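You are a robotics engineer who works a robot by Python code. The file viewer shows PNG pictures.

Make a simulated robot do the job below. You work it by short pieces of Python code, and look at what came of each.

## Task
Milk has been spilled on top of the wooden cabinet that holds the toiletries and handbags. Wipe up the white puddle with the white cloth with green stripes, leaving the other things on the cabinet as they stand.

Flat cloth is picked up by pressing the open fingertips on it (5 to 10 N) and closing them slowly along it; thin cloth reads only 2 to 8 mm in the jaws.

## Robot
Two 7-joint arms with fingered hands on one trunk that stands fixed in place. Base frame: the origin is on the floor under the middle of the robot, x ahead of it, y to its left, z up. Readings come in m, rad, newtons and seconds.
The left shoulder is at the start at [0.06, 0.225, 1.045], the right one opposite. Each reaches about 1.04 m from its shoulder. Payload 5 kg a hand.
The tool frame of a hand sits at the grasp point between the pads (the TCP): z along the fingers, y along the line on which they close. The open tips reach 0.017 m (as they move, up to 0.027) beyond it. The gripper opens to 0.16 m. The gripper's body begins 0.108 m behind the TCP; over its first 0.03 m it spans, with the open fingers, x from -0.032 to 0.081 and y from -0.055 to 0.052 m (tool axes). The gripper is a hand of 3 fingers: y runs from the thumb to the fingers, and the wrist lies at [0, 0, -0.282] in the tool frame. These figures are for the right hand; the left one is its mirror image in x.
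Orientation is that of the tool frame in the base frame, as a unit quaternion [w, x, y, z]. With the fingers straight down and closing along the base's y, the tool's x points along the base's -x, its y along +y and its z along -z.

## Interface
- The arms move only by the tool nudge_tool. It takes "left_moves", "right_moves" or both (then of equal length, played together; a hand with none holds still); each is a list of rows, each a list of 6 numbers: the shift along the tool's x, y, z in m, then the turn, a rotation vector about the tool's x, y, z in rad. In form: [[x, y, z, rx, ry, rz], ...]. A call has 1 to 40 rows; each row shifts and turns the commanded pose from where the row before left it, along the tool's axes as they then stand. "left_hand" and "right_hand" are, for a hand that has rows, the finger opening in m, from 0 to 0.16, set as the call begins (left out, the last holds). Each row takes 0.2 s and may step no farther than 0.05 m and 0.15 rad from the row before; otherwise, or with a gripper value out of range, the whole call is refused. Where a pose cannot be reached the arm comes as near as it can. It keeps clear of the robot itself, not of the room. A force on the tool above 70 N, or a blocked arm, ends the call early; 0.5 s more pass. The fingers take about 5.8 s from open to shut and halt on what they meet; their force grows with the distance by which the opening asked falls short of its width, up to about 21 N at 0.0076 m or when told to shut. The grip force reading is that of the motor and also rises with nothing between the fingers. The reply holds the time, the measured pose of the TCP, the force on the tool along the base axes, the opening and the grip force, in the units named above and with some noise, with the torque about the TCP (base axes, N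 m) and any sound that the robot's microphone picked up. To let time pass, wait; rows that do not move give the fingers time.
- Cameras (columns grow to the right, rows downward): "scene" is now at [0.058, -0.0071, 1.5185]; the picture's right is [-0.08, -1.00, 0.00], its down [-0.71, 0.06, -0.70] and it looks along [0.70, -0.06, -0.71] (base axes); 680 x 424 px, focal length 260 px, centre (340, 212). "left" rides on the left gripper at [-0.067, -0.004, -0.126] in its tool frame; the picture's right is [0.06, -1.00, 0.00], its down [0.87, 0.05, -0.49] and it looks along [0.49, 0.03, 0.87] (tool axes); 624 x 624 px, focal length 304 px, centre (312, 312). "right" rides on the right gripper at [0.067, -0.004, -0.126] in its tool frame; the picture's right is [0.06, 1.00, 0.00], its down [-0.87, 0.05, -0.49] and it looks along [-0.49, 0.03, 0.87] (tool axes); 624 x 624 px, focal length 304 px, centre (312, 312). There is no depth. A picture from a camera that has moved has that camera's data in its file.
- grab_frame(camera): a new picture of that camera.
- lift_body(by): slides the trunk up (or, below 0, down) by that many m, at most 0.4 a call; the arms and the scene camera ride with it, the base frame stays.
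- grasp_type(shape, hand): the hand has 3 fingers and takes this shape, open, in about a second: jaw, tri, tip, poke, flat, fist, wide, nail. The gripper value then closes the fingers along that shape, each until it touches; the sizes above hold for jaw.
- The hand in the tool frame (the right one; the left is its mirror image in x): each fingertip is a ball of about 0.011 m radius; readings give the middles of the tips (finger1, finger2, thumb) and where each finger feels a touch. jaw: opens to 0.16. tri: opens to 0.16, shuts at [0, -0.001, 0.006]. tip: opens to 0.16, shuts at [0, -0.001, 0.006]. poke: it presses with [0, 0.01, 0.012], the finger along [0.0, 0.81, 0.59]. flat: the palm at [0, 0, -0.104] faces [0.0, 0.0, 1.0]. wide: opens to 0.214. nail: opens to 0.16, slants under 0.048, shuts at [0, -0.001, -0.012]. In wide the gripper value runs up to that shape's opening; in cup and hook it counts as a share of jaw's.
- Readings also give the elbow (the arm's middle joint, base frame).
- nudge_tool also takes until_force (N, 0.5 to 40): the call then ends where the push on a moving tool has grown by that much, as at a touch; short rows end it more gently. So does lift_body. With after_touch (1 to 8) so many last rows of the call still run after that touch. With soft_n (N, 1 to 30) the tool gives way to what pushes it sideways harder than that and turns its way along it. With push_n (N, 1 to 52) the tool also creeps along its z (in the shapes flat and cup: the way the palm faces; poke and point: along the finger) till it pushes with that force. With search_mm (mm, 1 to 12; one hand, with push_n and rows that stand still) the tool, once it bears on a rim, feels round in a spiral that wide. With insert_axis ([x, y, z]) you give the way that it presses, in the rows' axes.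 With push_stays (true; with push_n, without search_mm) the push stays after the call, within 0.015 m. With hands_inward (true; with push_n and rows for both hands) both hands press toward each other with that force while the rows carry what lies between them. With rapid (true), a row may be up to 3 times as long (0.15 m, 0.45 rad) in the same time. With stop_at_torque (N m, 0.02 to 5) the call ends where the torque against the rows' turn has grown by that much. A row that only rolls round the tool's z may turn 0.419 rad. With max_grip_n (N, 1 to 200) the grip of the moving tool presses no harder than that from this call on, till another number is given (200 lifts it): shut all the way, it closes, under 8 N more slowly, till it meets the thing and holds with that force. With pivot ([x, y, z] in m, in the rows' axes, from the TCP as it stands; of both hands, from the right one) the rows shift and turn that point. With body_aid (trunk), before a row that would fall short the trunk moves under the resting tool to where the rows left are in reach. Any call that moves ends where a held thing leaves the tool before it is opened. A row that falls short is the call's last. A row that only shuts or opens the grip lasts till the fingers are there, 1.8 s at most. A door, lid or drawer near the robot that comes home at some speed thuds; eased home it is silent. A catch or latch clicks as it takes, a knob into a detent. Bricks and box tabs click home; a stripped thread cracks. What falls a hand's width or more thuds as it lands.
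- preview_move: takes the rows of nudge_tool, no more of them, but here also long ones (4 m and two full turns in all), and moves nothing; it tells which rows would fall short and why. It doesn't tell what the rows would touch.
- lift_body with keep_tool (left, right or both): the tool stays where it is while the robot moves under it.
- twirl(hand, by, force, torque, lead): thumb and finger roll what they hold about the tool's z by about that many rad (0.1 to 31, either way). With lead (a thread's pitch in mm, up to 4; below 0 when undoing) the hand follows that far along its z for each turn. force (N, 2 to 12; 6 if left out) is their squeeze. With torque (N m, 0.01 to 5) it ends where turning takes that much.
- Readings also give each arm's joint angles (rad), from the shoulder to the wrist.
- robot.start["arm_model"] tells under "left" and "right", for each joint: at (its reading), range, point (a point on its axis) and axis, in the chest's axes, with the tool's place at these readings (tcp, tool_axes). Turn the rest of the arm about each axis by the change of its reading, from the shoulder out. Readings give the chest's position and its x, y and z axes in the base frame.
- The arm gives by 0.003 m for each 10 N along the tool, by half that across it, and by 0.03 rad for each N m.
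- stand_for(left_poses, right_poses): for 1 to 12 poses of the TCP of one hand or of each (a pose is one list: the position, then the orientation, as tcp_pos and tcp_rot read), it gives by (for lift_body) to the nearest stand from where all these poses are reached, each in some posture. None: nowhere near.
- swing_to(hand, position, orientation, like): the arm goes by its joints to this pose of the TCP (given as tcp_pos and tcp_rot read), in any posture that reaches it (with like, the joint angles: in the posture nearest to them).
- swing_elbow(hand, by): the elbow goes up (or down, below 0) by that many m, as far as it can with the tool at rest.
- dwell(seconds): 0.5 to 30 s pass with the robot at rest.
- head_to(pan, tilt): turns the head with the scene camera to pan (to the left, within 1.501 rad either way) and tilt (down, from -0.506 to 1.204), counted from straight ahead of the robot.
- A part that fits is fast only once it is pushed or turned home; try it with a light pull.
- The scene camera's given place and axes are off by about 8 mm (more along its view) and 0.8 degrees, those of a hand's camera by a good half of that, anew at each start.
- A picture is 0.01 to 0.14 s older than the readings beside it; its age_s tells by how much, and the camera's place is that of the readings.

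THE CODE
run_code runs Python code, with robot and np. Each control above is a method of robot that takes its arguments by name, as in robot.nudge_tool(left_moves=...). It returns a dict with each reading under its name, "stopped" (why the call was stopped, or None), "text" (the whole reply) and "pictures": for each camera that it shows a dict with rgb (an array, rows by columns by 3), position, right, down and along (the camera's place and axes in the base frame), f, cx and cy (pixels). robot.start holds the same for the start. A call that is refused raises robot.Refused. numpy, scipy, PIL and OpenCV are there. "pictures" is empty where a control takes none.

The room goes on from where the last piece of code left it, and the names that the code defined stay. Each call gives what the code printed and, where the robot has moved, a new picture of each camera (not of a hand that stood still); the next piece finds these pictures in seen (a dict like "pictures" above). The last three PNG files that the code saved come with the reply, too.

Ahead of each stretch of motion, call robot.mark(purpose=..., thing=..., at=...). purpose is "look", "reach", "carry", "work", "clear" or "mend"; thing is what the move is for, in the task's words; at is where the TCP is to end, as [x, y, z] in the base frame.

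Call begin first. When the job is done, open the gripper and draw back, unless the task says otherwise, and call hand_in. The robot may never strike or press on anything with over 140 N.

Request:
begin()

```text
The code runs in /workdir/runs/start0.
t: 0.0
left_tcp_pos: [0.5663, 0.3881, 0.8472]
left_tcp_rot: [0.0, 0.001, 1.0, 0.0]
left_contact_force: [0.1, -0.6, -1.2]
left_torque: [-0.02, 0.03, -0.04]
left_grip_width: 0.1598
left_gripper_force: 0.1
left_shape: jaw
left_fingertips: [[-0.0146, 0.0912, 0.0058], [0.0151, 0.0904, 0.0065], [-0.0007, -0.0928, 0.0051]]
left_joint angles: [0.031, 0.513, -0.279, 1.777, -0.529, 0.925, 1.25]
left_elbow: [0.2894, 0.3539, 1.35]
right_tcp_pos: [0.6818, -0.2269, 0.9206]
right_tcp_rot: [0.0, 0.001, 1.0, 0.0]
right_contact_force: [0.6, -0.3, 0.5]
right_torque: [-0.01, 0.01, 0.02]
right_grip_width: 0.1597
right_gripper_force: 0.1
right_shape: jaw
right_fingertips: [[0.0153, 0.089, 0.0061], [-0.0152, 0.0895, 0.0066], [0.0011, -0.0922, 0.0053]]
right_joint angles: [-0.073, 0.712, 0.017, 1.344, -0.78, 1.356, -1.689]
right_elbow: [0.3482, -0.2997, 1.315]
trunk travel left (down, up): [-0.433, 0.157]
chest position: [0.0001, -0.0007, 1.0456]
chest axes: [[1.0, 0.0004, -0.0001], [-0.0004, 1.0, 0.0], [0.0001, 0.0, 1.0]]
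head pan, tilt: [-0.082, 0.796]
at 0 s; pictures: scene, right, left
```

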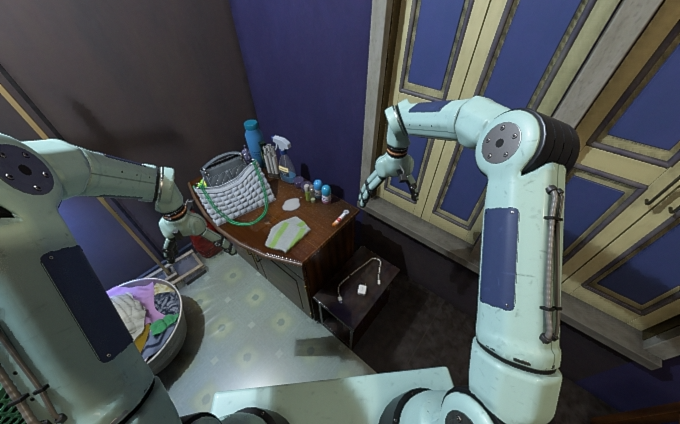

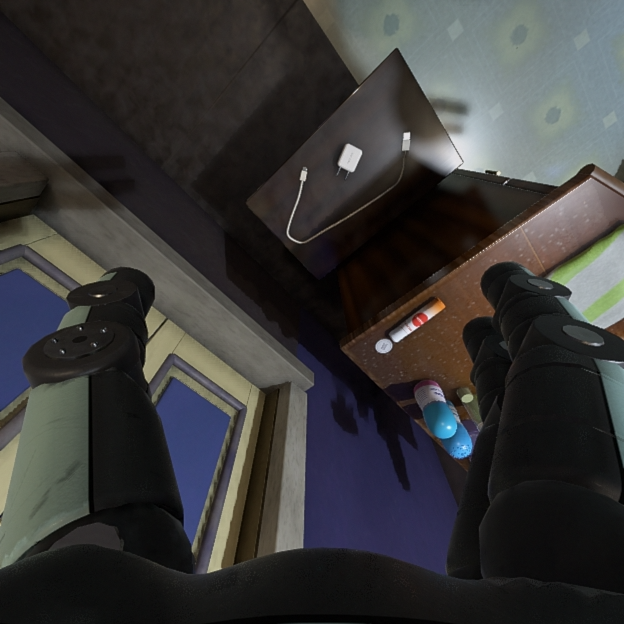

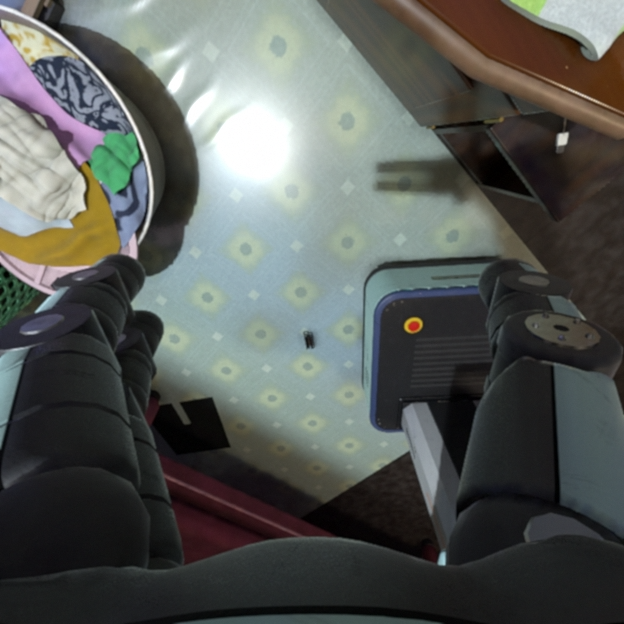

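```python
from PIL import Image
import cv2
st=robot.start
print(st.keys())
for k,p in st['pictures'].items():
    print(k,{a:(b if a!='rgb' else b.shape) for a,b in p.items()})
print(st['arm_model'])
def crop(p,box,s,name):
    im=Image.fromarray(p['rgb']).crop(box)
    im=im.resize((im.width*s,im.height*s),Image.BICUBIC); im.save(name)
P0=st['pictures']
crop(P0['scene'],(180,110,380,290),6,'s.png')
crop(P0['right'],(324,130,624,480),3,'r.png')
```

```text
dict_keys(['stopped', 'text', 't', 'left_tcp_pos', 'left_tcp_rot', 'left_contact_force', 'left_torque', 'left_grip_width', 'left_gripper_force', 'left_shape', 'left_fingertips', 'left_joint angles', 'left_elbow', 'right_tcp_pos', 'right_tcp_rot', 'right_contact_force', 'right_torque', 'right_grip_width', 'right_gripper_force', 'right_shape', 'right_fingertips', 'right_joint angles', 'right_elbow', 'trunk travel left (down, up)', 'chest position', 'chest axes', 'head pan, tilt', 'pictures', 'arm_model'])
scene {'position': array([ 0.058 , -0.0071,  1.5185]), 'right': array([-8.150e-02, -9.967e-01,  1.000e-04]), 'down': array([-0.7126,  0.0582, -0.6992]), 'along': array([ 0.6968, -0.057 , -0.715 ]), 'f': 260.4, 'cx': 340.0, 'cy': 212.0, 'age_s': 0.097, 'rgb': (424, 680, 3)}
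right {'position': array([ 0.6147, -0.2315,  1.0447]), 'right': array([-6.210e-02,  9.981e-01, -7.000e-04]), 'down': array([0.8693, 0.0545, 0.4913]), 'along': array([ 0.4904,  0.03  , -0.871 ]), 'f': 304.2, 'cx': 312.0, 'cy': 312.0, 'age_s': 0.079, 'rgb': (624, 624, 3)}
left {'position': array([0.6312, 0.3837, 0.9724]), 'right': array([-6.010e-02, -9.982e-01,  5.000e-04]), 'down': array([-0.8686,  0.0526,  0.4927]), 'along': array([-0.4918,  0.0292, -0.8703]), 'f': 304.2, 'cx': 312.0, 'cy': 312.0, 'age_s': 0.08, 'rgb': (624, 624, 3)}
{'left': {'at': [0.03229, 0.51365, -0.27855, 1.77587, -0.52901, 0.9252, 1.24966], 'range': [[-2.25147, 2.25147], [-1.46608, 2.05949], [-2.56563, 2.56563], [0.03491, 2.56563], [-2.86234, 2.86234], [-2.86234, 2.86234], [-3.00197, 3.00197]], 'point': [[0.0599, 0.1662, -0.1603], [0.0599, 0.2248, 0.0001], [0.1191, 0.2626, 0.098], [0.2893, 0.3554, 0.3053], [0.395, 0.3746, 0.2526], [0.5658, 0.3878, 0.0841], [0.5658, 0.3878, 0.0141]], 'axis': [[-0.0001, 0.3429, 0.9394], [-0.0322, 0.9389, -0.3427], [-0.491, -0.3135, -0.8128], [-0.2703, 0.9418, -0.2], [-0.7108, -0.0551, 0.7013], [-0.2737, 0.8214, 0.5003], [-0.0001, -0.0002, 1.0]], 'slides': [False, False, False, False, False, False, False], 'tcp': [0.5658, 0.3878, -0.1976], 'tool_axes': [[-1.0, -0.0004, -0.0001], [-0.0004, 1.0, 0.0002], [0.0001, 0.0002, -1.0]]}, 'right': {'at': [-0.07383, 0.71279, 0.01798, 1.34338, -0.78051, 1.35577, -1.68948], 'range': [[-2.25147, 2.25147], [-1.46608, 2.05949], [-2.56563, 2.56563], [0.03491, 2.56563], [-2.86234, 2.86234], [-2.86234, 2.86234], [-3.00197, 3.00197]], 'point': [[0.0599, -0.1663, -0.1603], [0.0599, -0.2249, 0.0001], [0.1385, -0.2507, 0.0877], [0.3511, -0.2995, 0.2693], [0.4688, -0.2833, 0.2557], [0.6804, -0.2262, 0.1572], [0.6805, -0.2263, 0.0872]], 'axis':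 [[0.0001, 0.3429, -0.9394], [-0.0737, 0.9368, 0.342], [0.6521, -0.2142, 0.7272], [-0.0872, 0.9317, 0.3526], [0.8808, 0.2375, -0.4097], [0.1032, 0.8595, -0.5006], [0.0007, -0.0006, -1.0]], 'slides': [False, False, False, False, False, False, False], 'tcp': [0.6807, -0.2264, -0.1245], 'tool_axes': [[-1.0, 0.0004, -0.0007], [0.0004, 1.0, -0.0006], [0.0007, -0.0006, -1.0]]}}
at 0 s; pictures: s.png, r.png
```

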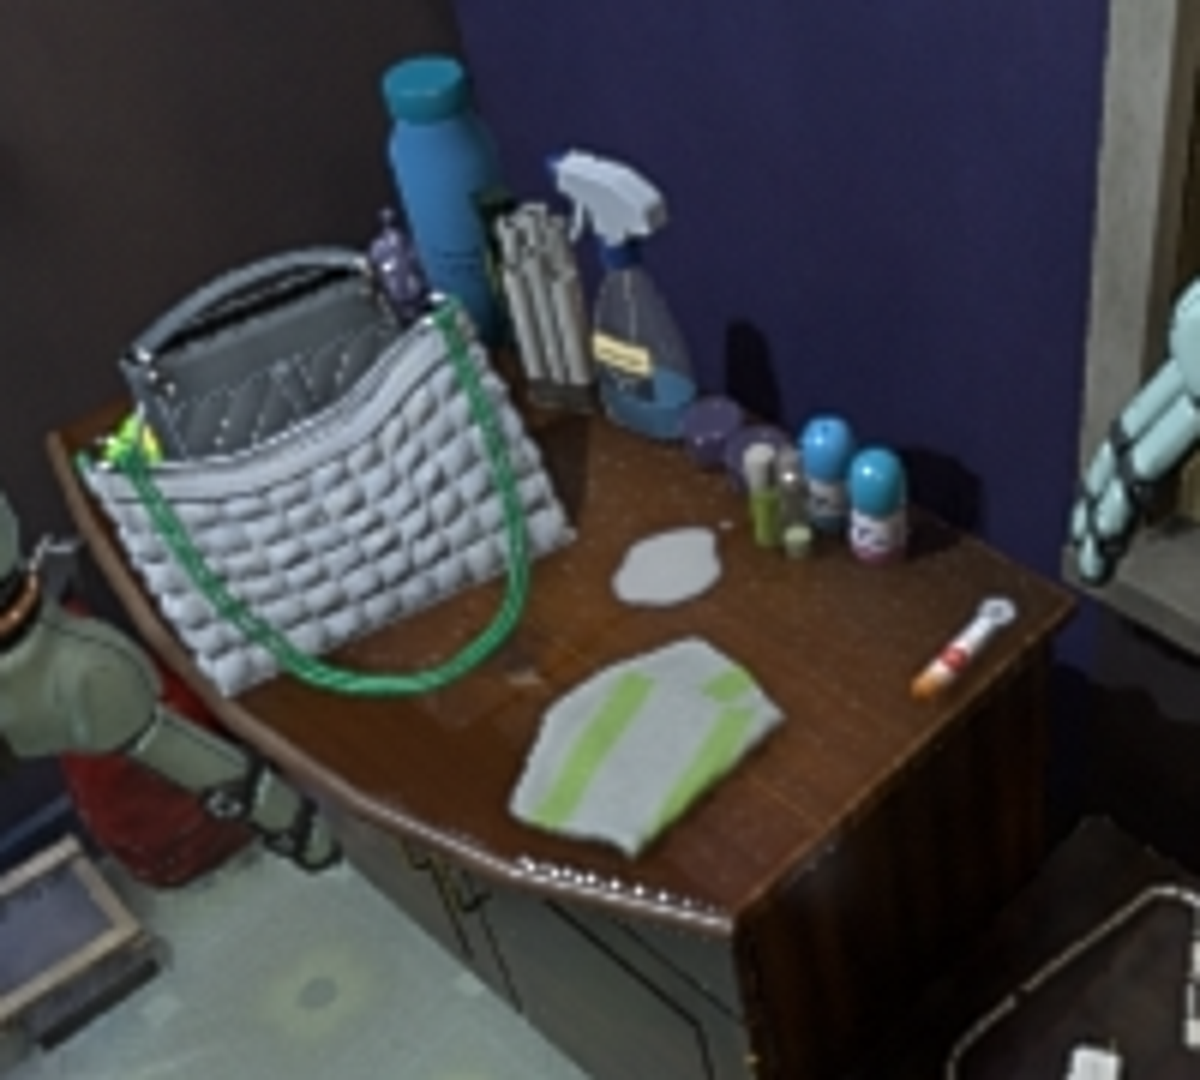

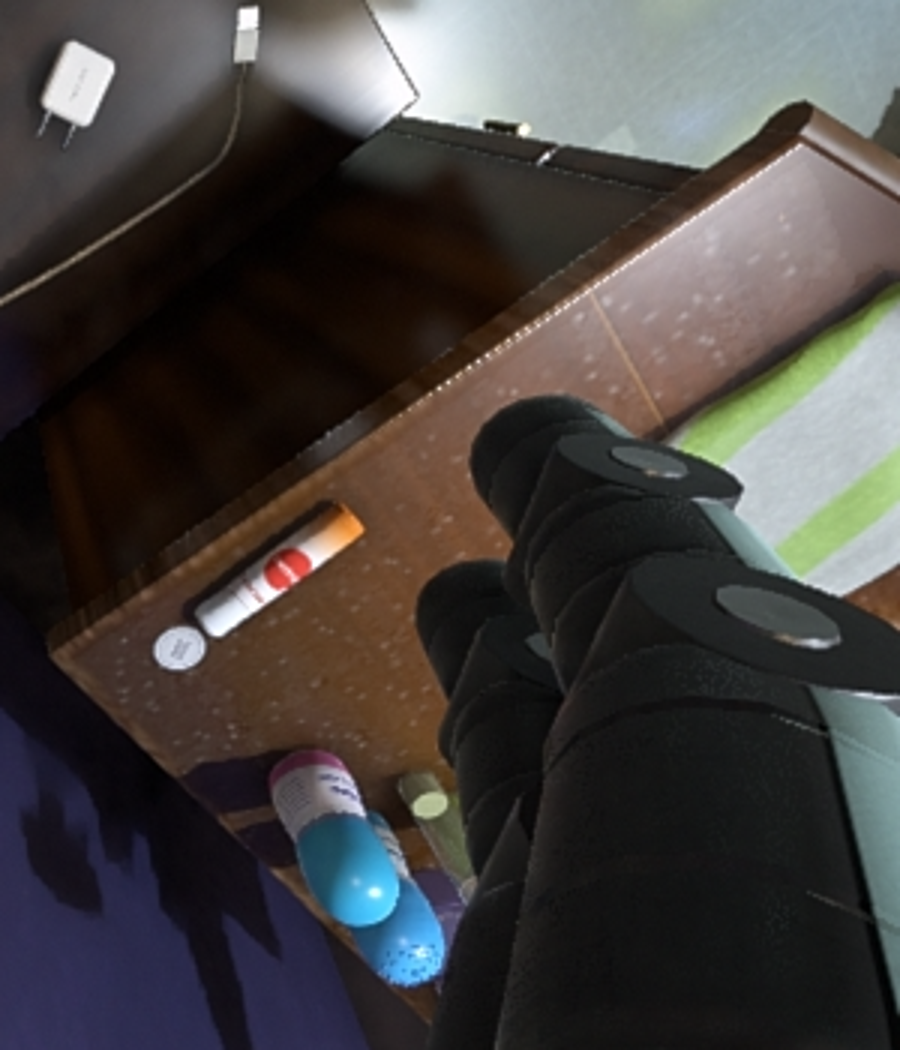

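```python
def ray(p,u,v):
    d=p['along']+p['right']*(u-p['cx'])/p['f']+p['down']*(v-p['cy'])/p['f']
    return np.array(p['position']),d/np.linalg.norm(d)
def tri(*obs):
    A=np.zeros((3,3));b=np.zeros(3);rs=[ray(*o) for o in obs]
    for o,d in rs:
        M=np.eye(3)-np.outer(d,d);A+=M;b+=M@o
    x=np.linalg.solve(A,b)
    return x.round(4),[round(float(np.linalg.norm(np.cross(x-o,d))),4) for o,d in rs]
def onz(p,u,v,z):
    o,d=ray(p,u,v);return o+d*(z-o[2])/d[2]
def proj(p,x):
    x=np.asarray(x)-p['position'];z=x@p['along']
    return np.stack([p['cx']+p['f']*(x@p['right'])/z,p['cy']+p['f']*(x@p['down'])/z],-1)
S,Rr,L=P0['scene'],P0['right'],P0['left']
print(tri((S,359.2,210),(Rr,340.7,348.3)))
print(tri((S,302.5,262.5),(Rr,591.7,177.3)))
print(tri((S,346.2,211.7),(Rr,384,346)))
print(tri((S,180+922/6,110+690/6),(Rr,324+352/3,130+520/3)))
print(tri((S,285.3,252.2),(L,590,57)))
print('deo top',tri((S,180+876/6,110+470/6),(Rr,324+360/3,130+890/3)))
print('small',tri((S,180+797/6,110+535/6),(Rr,324+430/3,130+803/3)))
crop(L,(364,0,624,180),4,'l.png')
# average several scene frames
fr=[robot.grab_frame(camera='scene') for i in range(8)]
print(fr[0].keys())
```

```text
(array([ 0.8986, -0.1673,  0.6576]), [0.0034, 0.0034])
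(array([0.6314, 0.0914, 0.6636]), [0.0003, 0.0003])
(array([ 0.8818, -0.1043,  0.6689]), [0.003, 0.003])
(array([ 0.7994, -0.0417,  0.6771]), [0.0024, 0.0024])
(array([0.6773, 0.1611, 0.6687]), [0.0039, 0.0039])
deo top (array([ 0.9662, -0.0175,  0.743 ]), [0.0023, 0.0023])
small (array([0.9687, 0.047 , 0.6787]), [0.002, 0.002])
dict_keys(['stopped', 'text', 'taken', 'pictures'])
at 0 s; pictures: l.png
```

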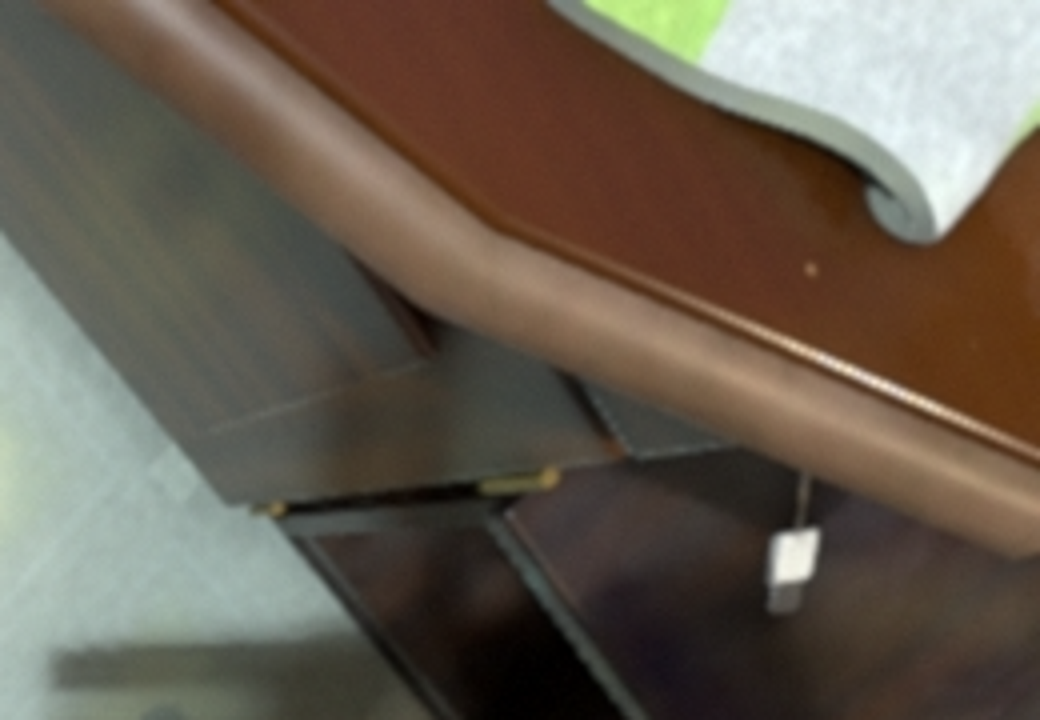

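```python
def avg(cam,n=8):
    fr=[robot.grab_frame(camera=cam)['pictures'][cam] for i in range(n)]
    p=dict(fr[-1]);p['rgb']=np.mean([f['rgb'] for f in fr],0).round().astype(np.uint8);return p
def top(p,z,name,xr=(0.58,1.18),yr=(-0.2,0.5),res=0.0006,gain=1.0):
    xs=np.arange(xr[1],xr[0],-res);ys=np.arange(yr[1],yr[0],-res)
    X,Y=np.meshgrid(xs,ys,indexing='ij')
    uv=proj(p,np.stack([X,Y,np.full_like(X,z)],-1)).astype(np.float32)-0.5
    im=cv2.remap(p['rgb'],uv[...,0],uv[...,1],cv2.INTER_CUBIC)
    im=np.clip(im*gain,0,255).astype(np.uint8)
    raw=im.copy()
    for x in np.arange(np.ceil(xr[0]*20)/20,xr[1],0.05):
        r=int((xr[1]-x)/res);cv2.line(im,(0,r),(im.shape[1],r),(255,255,0),1);cv2.putText(im,'%.2f'%x,(2,r-2),0,0.5,(255,255,0))
    for y in np.arange(np.ceil(yr[0]*20)/20,yr[1],0.05):
        c=int((yr[1]-y)/res);cv2.line(im,(c,0),(c,im.shape[0]),(255,255,0),1);cv2.putText(im,'%.2f'%y,(c+2,14),0,0.5,(255,255,0))
    im=cv2.addWeighted(im,0.5,raw,0.5,0)
    Image.fromarray(im).save(name);return raw
S0=avg('scene');R0=avg('right',4)
top(S0,0.663,'t.png',gain=1.3);top(R0,0.663,'t2.png');
crop(S0,(255,170,345,260),12,'s.png')
```

```text
at 0 s; pictures: t.png, t2.png, s.png
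```

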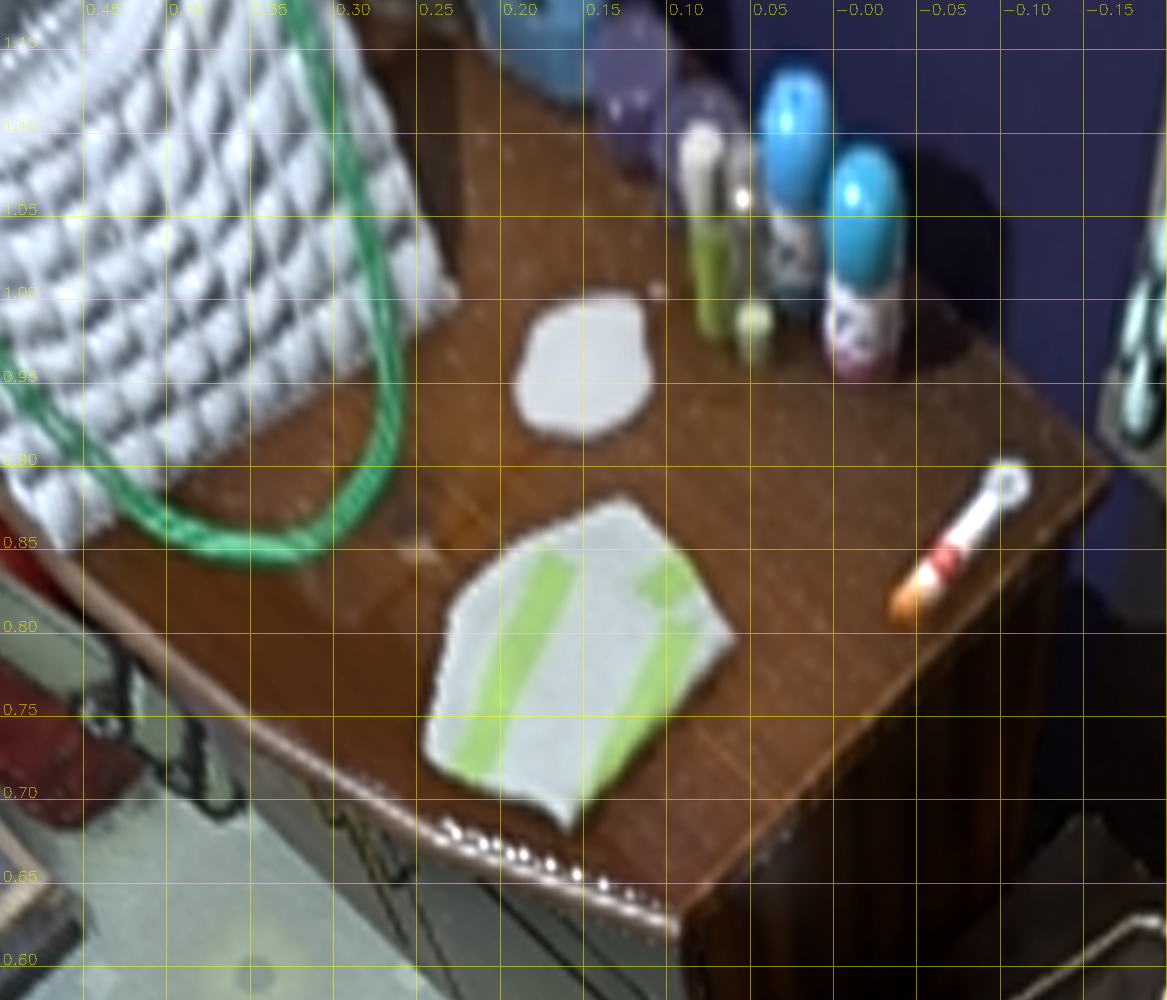

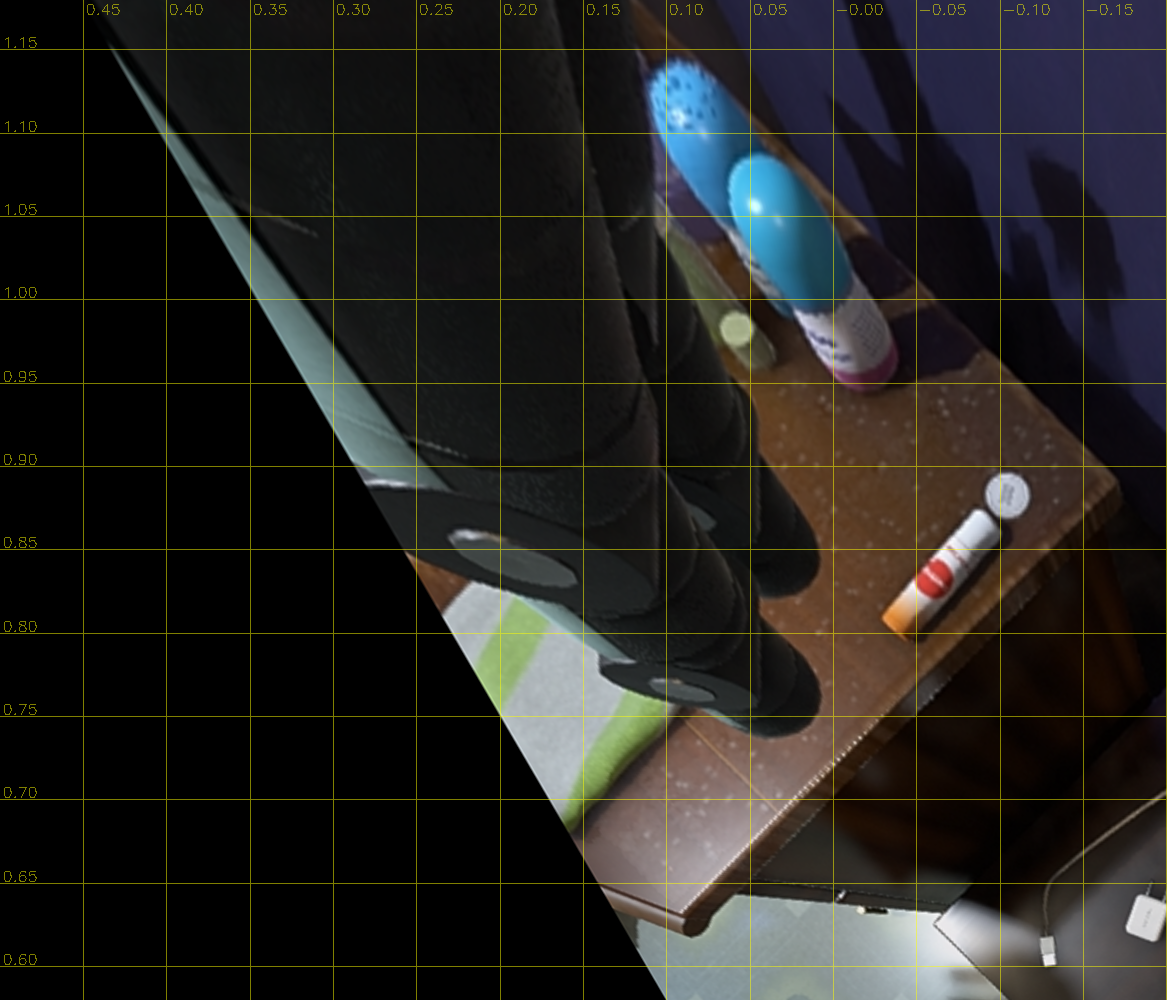

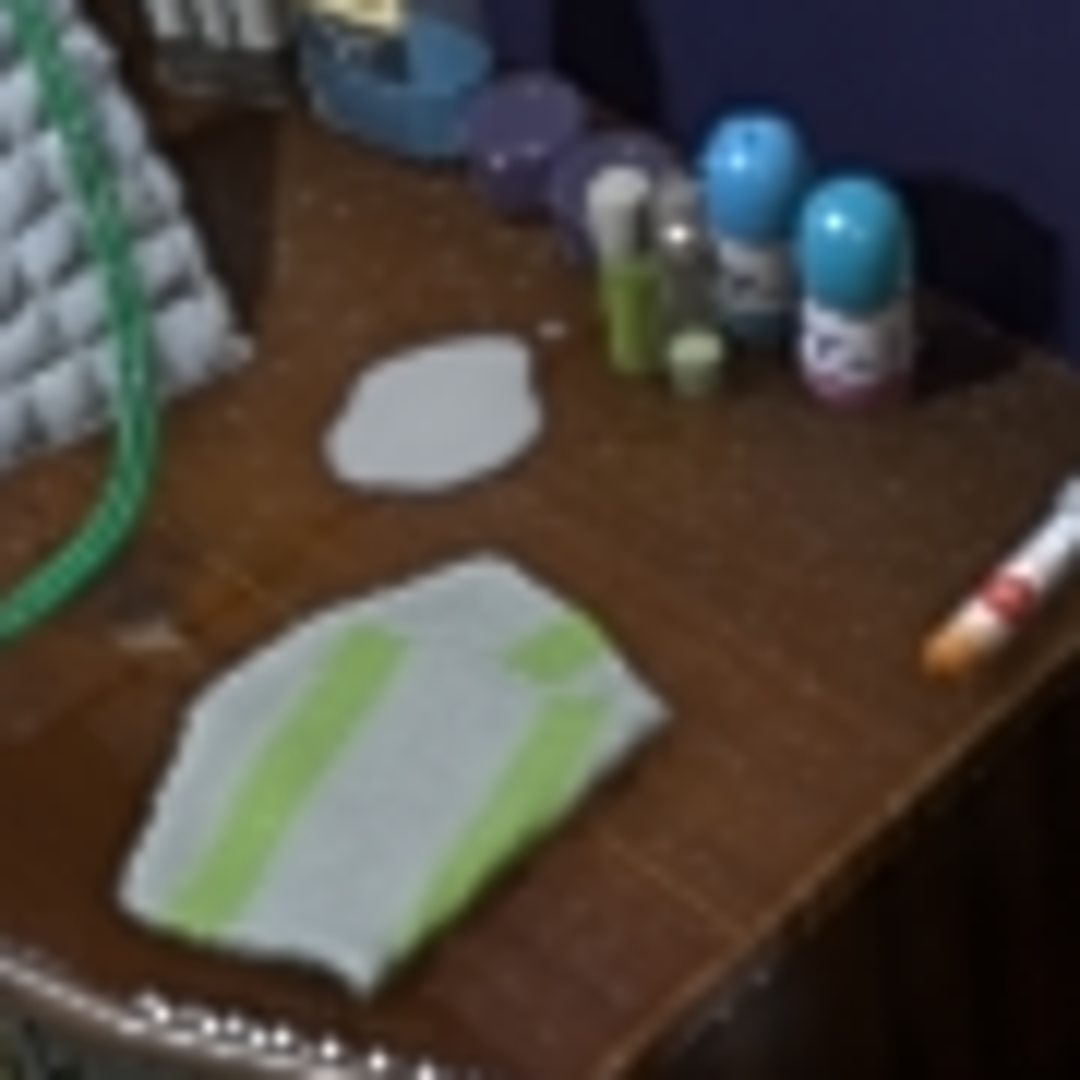

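```python
from scipy.spatial.transform import Rotation as Ro, Slerp
def q2R(q): return Ro.from_quat([q[1],q[2],q[3],q[0]])
def R2q(R):
    q=R.as_quat();return [float(q[3]),float(q[0]),float(q[1]),float(q[2])]
DOWN=Ro.from_matrix(np.diag([-1.,1,-1]))
def ori(yaw,tilt,roll=0): return Ro.from_euler('z',yaw,degrees=True)*Ro.from_euler('x',roll,degrees=True)*Ro.from_euler('y',-tilt,degrees=True)*DOWN
print(ori(-23,10).as_matrix().round(2))
def rows_from(poses):
    out=[]
    for (p0,R0_),(p1,R1) in zip(poses[:-1],poses[1:]):
        out.append([float(v) for v in np.r_[R0_.inv().apply(np.array(p1)-np.array(p0)),(R0_.inv()*R1).as_rotvec()]])
    return out
def line(p0,Ra,p1,Rb,n,ease=True):
    s=np.linspace(0,1,n+1)
    if ease: s=0.5*s+0.5*(3*s**2-2*s**3)
    sl=Slerp([0,1],Ro.concatenate([Ra,Rb]))
    return [(np.array(p0)*(1-t)+np.array(p1)*t,sl(min(t,1))) for t in s]
last=st
def cur(): return np.array(last['left_tcp_pos']),q2R(last['left_tcp_rot'])
def show(r):
    global last;last=r
    for k in ['stopped','t','left_tcp_pos','left_tcp_rot','left_contact_force','left_torque','left_grip_width','left_gripper_force','left_fingertips','left_joint angles','left_elbow','chest position']:
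        print(k,r.get(k))
    print({k:v for k,v in r.items() if k not in st})
def pose(p,R): return [float(v) for v in p]+R2q(R)
for tilt in (40,45,50,55):
    print(tilt,robot.stand_for(left_poses=[pose((0.805,0.152,0.68),ori(-23,10)),pose((1.0,0.12,0.68),ori(-15,tilt)),pose((1.0,0.17,0.68),ori(-10,tilt))])['text'])
p,R=cur()
rows=rows_from(line(p,R,(0.80,0.155,0.87),ori(-23,10),12))
print(robot.preview_move(left_moves=rows)['text'])
```

```text
[[-0.91  0.39  0.16]
 [ 0.38  0.92 -0.07]
 [-0.17  0.   -0.98]]
40 by: None
45 by: None
50 by: None
55 by: -0.2
every row is in reach
left fingertips at the last pose, as now bent (base frame): [[0.85, 0.233, 0.867], [0.823, 0.245, 0.862], [0.765, 0.07, 0.865]]
at 0 s; pictures: scene
```

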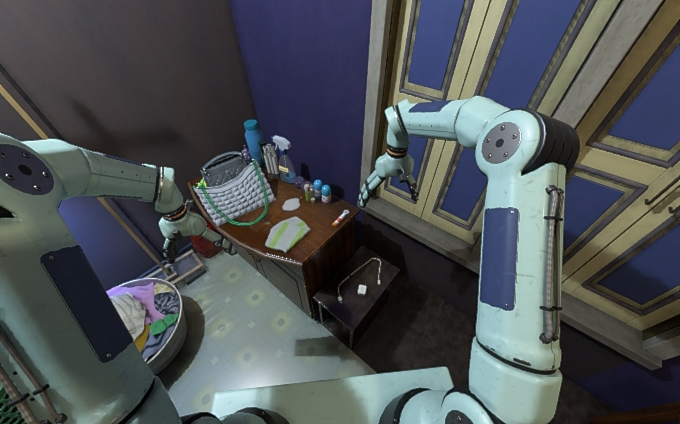

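```python
from scipy.optimize import least_squares
AM=st['arm_model']['left']
def fk(q,chest=(0,0,1.0456)):
    R=np.eye(3);t=np.zeros(3);pts=[]
    for i in range(7):
        a=np.array(AM['axis'][i]);a/=np.linalg.norm(a);c=np.array(AM['point'][i])
        pts.append(R@c+t+chest)
        Ri=Ro.from_rotvec(a*(q[i]-AM['at'][i])).as_matrix()
        t=t+R@(c-Ri@c);R=R@Ri
    return R@np.array(AM['tcp'])+t+chest,R@np.array(AM['tool_axes']).T,np.array(pts)
for e in (0.035,0.15,0.3,0.45,0.6,0.8):
    q=list(AM['at']);q[3]=e;_,_,pts=fk(q);print(e,np.linalg.norm(pts[5]-pts[1]).round(4))
for x in (0.96,0.98,1.0):
  for tilt in (35,40,45,50,55,60):
    o=ori(-10,tilt);w=np.array((x,0.14,0.68))-0.282*o.apply([0,0,1])
    b=robot.stand_for(left_poses=[pose((x,0.14,0.68),o)])
    by=b.get('by')
    print(x,tilt,by,np.linalg.norm(w-[0.06,0.225,1.045+(by if by is not None else -0.18)]).round(3))
for tilt in (0,5,10,15): print(tilt,robot.stand_for(left_poses=[pose((0.805,0.152,0.68),ori(-23,tilt))])['text'])
```

```text
0.035 0.7563
0.15 0.7588
0.3 0.7583
0.45 0.7535
0.6 0.7445
0.8 0.726
0.96 35 None 0.744
0.96 40 None 0.724
0.96 45 -0.1 0.708
0.96 50 -0.1 0.694
0.96 55 -0.2 0.674
0.96 60 -0.2 0.661
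0.98 35 None 0.764
0.98 40 None 0.744
0.98 45 None 0.726
0.98 50 -0.1 0.714
0.98 55 -0.2 0.694
0.98 60 -0.2 0.681
1.0 35 None 0.784
1.0 40 None 0.764
1.0 45 None 0.745
1.0 50 None 0.729
1.0 55 -0.2 0.714
1.0 60 -0.2 0.701
0 by: None
5 by: None
10 by: 0.0
15 by: 0.0
at 0 s; pictures: scene
```

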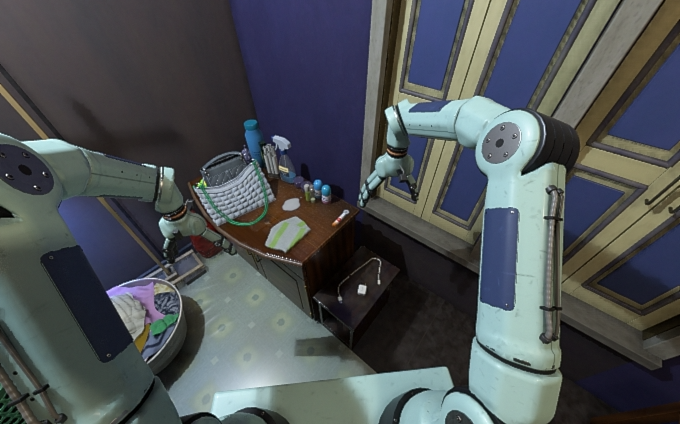

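```python
robot.mark(purpose='reach',thing='white cloth with green stripes',at=[0.80,0.155,0.685])
p,R=cur()
rows=rows_from(line(p,R,(0.80,0.155,0.90),ori(-23,11),12))
r=robot.nudge_tool(left_moves=rows,left_hand=0.075);show(r)
L1=avg('left',4)
top(L1,0.663,'t.png');
Image.fromarray(L1['rgb']).resize((1248,1248),Image.BICUBIC).save('l.png')
```

```text
stopped None
t 2.9
left_tcp_pos [0.8001, 0.1549, 0.8988]
left_tcp_rot [0.091, 0.196, 0.976, -0.016]
left_contact_force [-1.1, 0.6, 0.9]
left_torque [0.02, 0.01, 0.01]
left_grip_width 0.075
left_gripper_force 0.0
left_fingertips [[-0.0147, 0.0478, 0.0077], [0.0151, 0.0481, 0.0066], [0.0, -0.0497, 0.0054]]
left_joint angles [-0.187, 0.974, -0.126, 0.965, -0.571, 1.265, 1.009]
left_elbow [0.4094, 0.235, 1.2468]
chest position [0.0001, -0.0007, 1.0456]
{"left joints allow a turn about the tool's z of": [4.189, -2.793]}
at 3 s; pictures: scene, left, t.png, l.png
```

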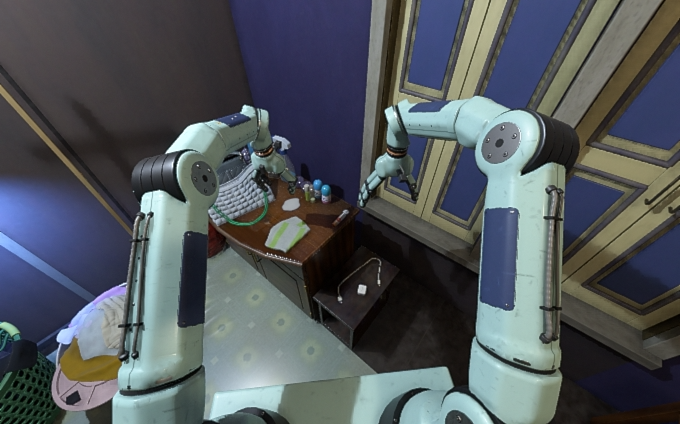

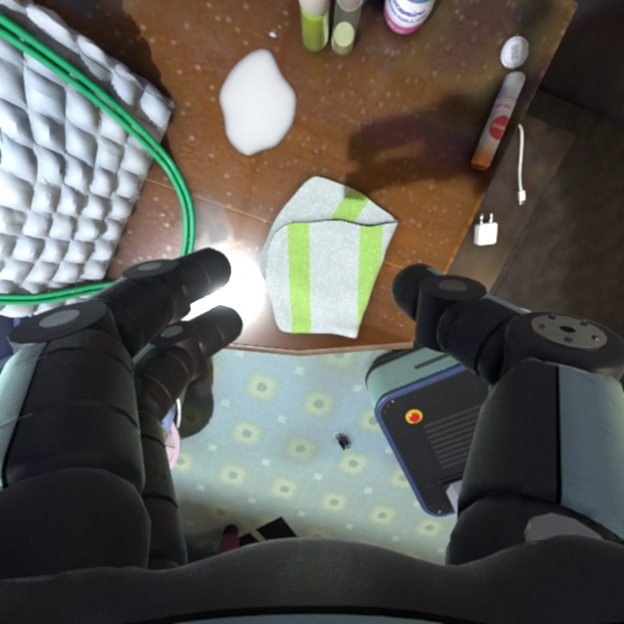

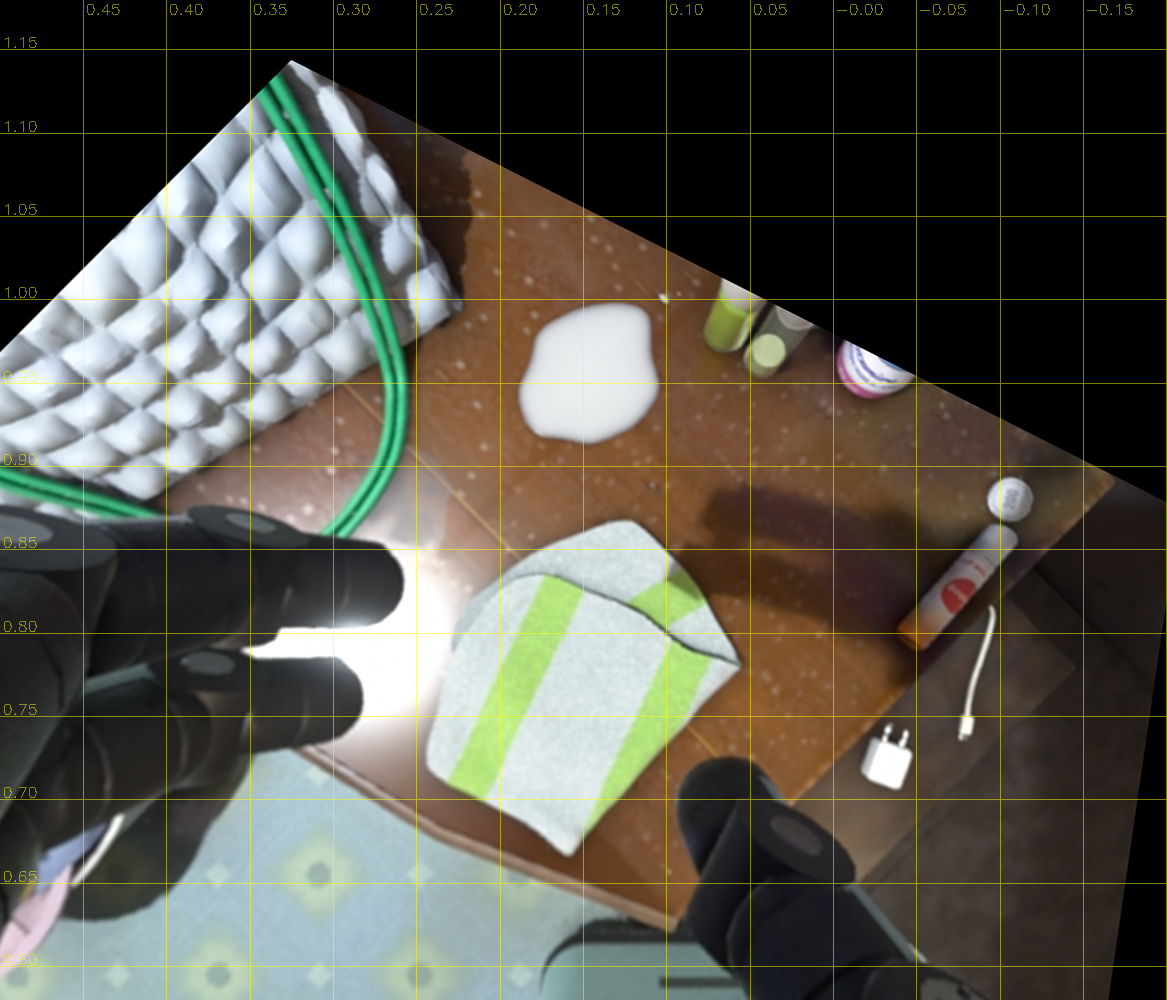

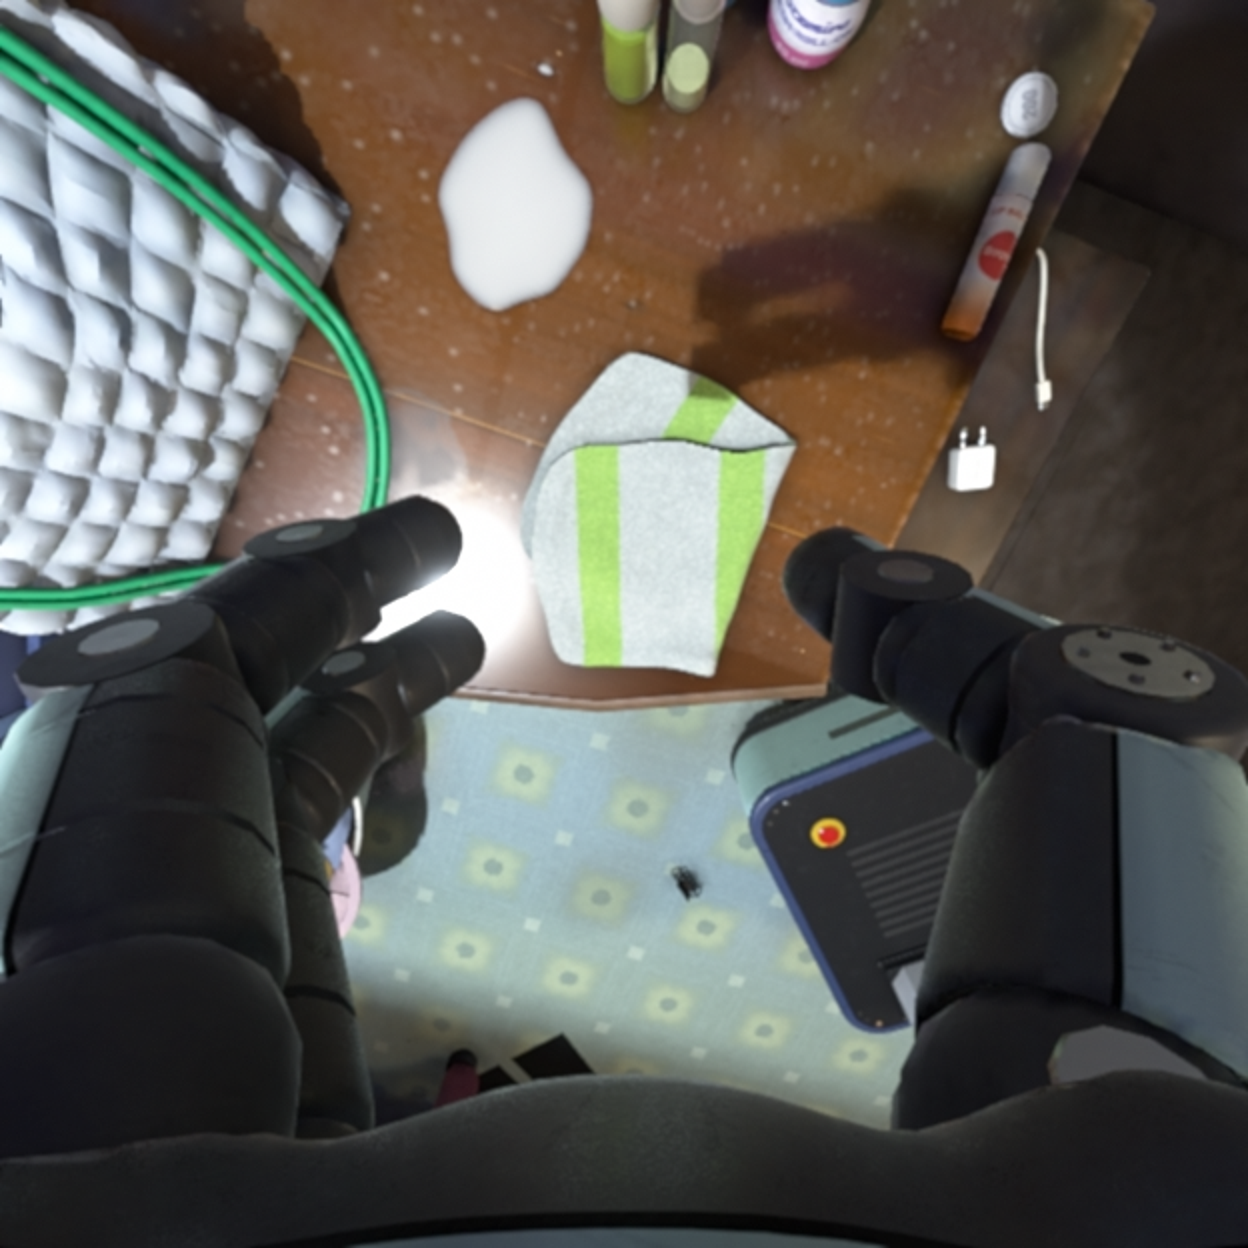

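```python
print(tri((S0,255+668/12,170+712/12),(L1,397.5,221)), tri((S0,255+368/12,170+992/12),(L1,356.5,337.5)),tri((S0,255+553/12,170+328/12),(L1,273,34.5)),tri((R0,591.7,177.3),(S0,302.5,262.5)),tri((R0,384,346),(L1,514.5,52)),tri((R0,340.7,348.3),(L1,577,3)))
robot.mark(purpose='reach',thing='white cloth with green stripes',at=[0.793,0.148,0.685])
r=robot.lift_body(by=-0.16);show(r)
print(r['right_tcp_pos'],r['right_contact_force'])
L2=avg('left',4)
top(L2,0.672,'t.png',xr=(0.62,1.02),yr=(-0.05,0.35),res=0.0004);
```

```text
(array([0.7843, 0.0586, 0.6784]), [0.0005, 0.0005]) (array([0.6735, 0.1568, 0.6766]), [0.0004, 0.0004]) (array([0.9969, 0.1032, 0.6721]), [0.0009, 0.0009]) (array([0.6314, 0.0914, 0.6636]), [0.0003, 0.0003]) (array([ 0.881 , -0.1047,  0.665 ]), [0.0002, 0.0002]) (array([ 0.8927, -0.1698,  0.6608]), [0.0001, 0.0001])
stopped None
t 5.5
left_tcp_pos [0.8001, 0.1547, 0.7395]
left_tcp_rot [0.094, 0.196, 0.976, -0.016]
left_contact_force [0.0, 0.0, -0.9]
left_torque [0.0, -0.02, -0.01]
left_grip_width 0.075
left_gripper_force 0.1
left_fingertips [[-0.0147, 0.0478, 0.0077], [0.0151, 0.0481, 0.0066], [0.0, -0.0497, 0.0054]]
left_joint angles [-0.171, 0.97, -0.091, 0.969, -0.602, 1.264, 1.025]
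left_elbow [0.41, 0.2377, 1.0918]
chest position [0.0004, 0.0004, 0.8856]
{}
[0.6817, -0.2272, 0.7611] [-0.3, -0.2, -0.4]
at 5 s; pictures: scene, right, left, t.png
```

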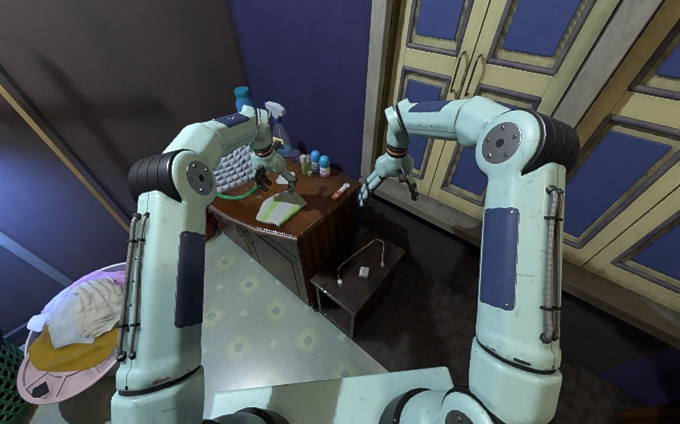

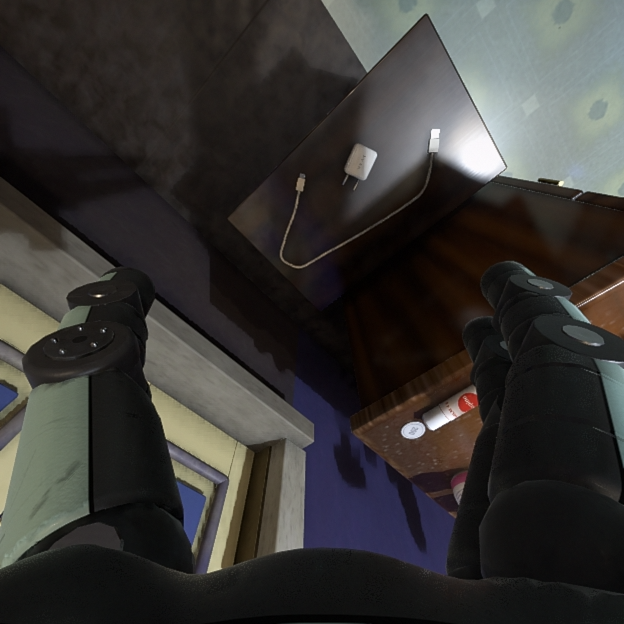

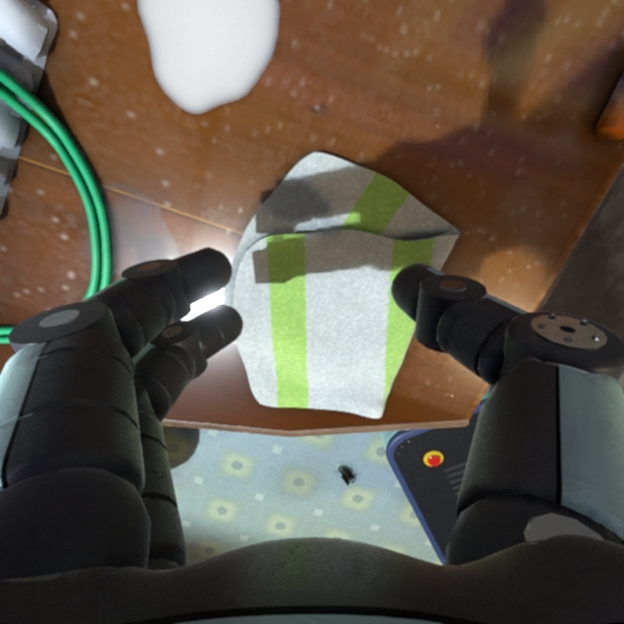

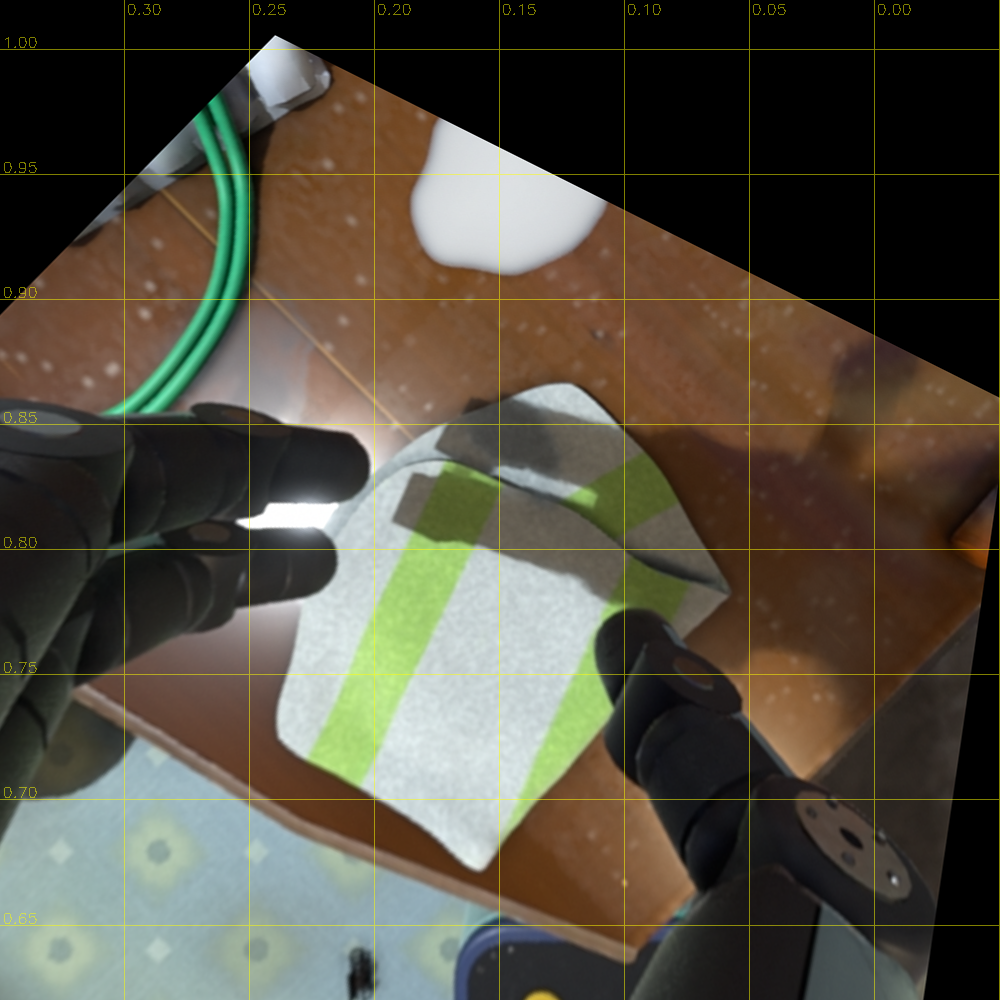

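```python
print(tri((L1,316.5,152),(L2,317,108)),tri((L1,397.5,221),(L2,459,233)),tri((L1,356.5,337.5),(L2,380,418)))
p,R=cur()
G=ori(-23,9,1.5)
ps=line(p,R,(0.792,0.148,0.705),G,4,False)
ps+=line(ps[-1][0],G,(0.792,0.148,0.675),G,10,False)[1:]
rows=rows_from(ps)
print(robot.preview_move(left_moves=rows)['text'])
r=robot.nudge_tool(left_moves=rows,until_force=5);show(r)
print(r['text'])
```

```text
(array([0.8894, 0.1087, 0.6597]), [0.0002, 0.0002]) (array([0.7827, 0.0575, 0.6701]), [0.0003, 0.0003]) (array([0.6707, 0.1581, 0.6704]), [0.0005, 0.0005])
every row is in reach
left fingertips at the last pose, as now bent (base frame): [[0.825, 0.187, 0.671], [0.798, 0.198, 0.666], [0.773, 0.102, 0.668]]
stopped stopped in row 13 (left hand): the force on the tool changed by as much as was asked; the commanded pose now lies on the row's line, as far along as the tool got
t 9.3
left_tcp_pos [0.7925, 0.1485, 0.6846]
left_tcp_rot [0.078, 0.201, 0.977, -0.005]
left_contact_force [-1.5, -0.5, 2.6]
left_torque [0.06, -0.01, 0.0]
left_grip_width 0.075
left_gripper_force 0.1
left_fingertips [[-0.0147, 0.0478, 0.0077], [0.0153, 0.0477, 0.0061], [0.0, -0.0497, 0.0054]]
left_joint angles [-0.176, 1.023, -0.108, 1.025, -0.595, 1.171, 1.08]
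left_elbow [0.4172, 0.2325, 1.0722]
chest position [0.0003, 0.0003, 0.8855]
{"left joints allow a turn about the tool's z of": [4.189, -2.793], 'stopped in row 13 (left hand)': "the force on the tool changed by as much as was asked; the commanded pose now lies on the row's line, as far along as the tool got"}
t: 9.3
left_tcp_pos: [0.7925, 0.1485, 0.6846]
left_tcp_rot: [0.078, 0.201, 0.977, -0.005]
left_contact_force: [-1.5, -0.5, 2.6]
left_torque: [0.06, -0.01, 0.0]
left_grip_width: 0.075
left_gripper_force: 0.1
left_shape: jaw
left_fingertips: [[-0.0147, 0.0478, 0.0077], [0.0153, 0.0477, 0.0061], [0.0, -0.0497, 0.0054]]
left_joint angles: [-0.176, 1.023, -0.108, 1.025, -0.595, 1.171, 1.08]
left_elbow: [0.4172, 0.2325, 1.0722]
right_tcp_pos: [0.6814, -0.2273, 0.76]
right_tcp_rot: [0.0, 0.001, 1.0, 0.0]
right_contact_force: [-0.3, 0.2, -0.1]
right_torque: [-0.03, 0.02, 0.02]
right_grip_width: 0.1597
right_gripper_force: 0.1
right_shape: jaw
right_fingertips: [[0.0153, 0.089, 0.0061], [-0.0152, 0.0895, 0.0066], [0.0011, -0.0922, 0.0053]]
right_joint angles: [-0.072, 0.714, 0.021, 1.344, -0.782, 1.354, -1.688]
right_elbow: [0.3505, -0.3013, 1.1559]
left joints allow a turn about the tool's z of: [4.189, -2.793]
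trunk travel left (down, up): [-0.274, 0.316]
chest position: [0.0003, 0.0003, 0.8855]
chest axes: [[1.0, 0.0, 0.0], [0.0, 1.0, 0.0001], [0.0, -0.0001, 1.0]]
head pan, tilt: [-0.082, 0.796]
stopped in row 13 (left hand): the force on the tool changed by as much as was asked; the commanded pose now lies on the row's line, as far along as the tool got
at 9 s; pictures: scene, left
```

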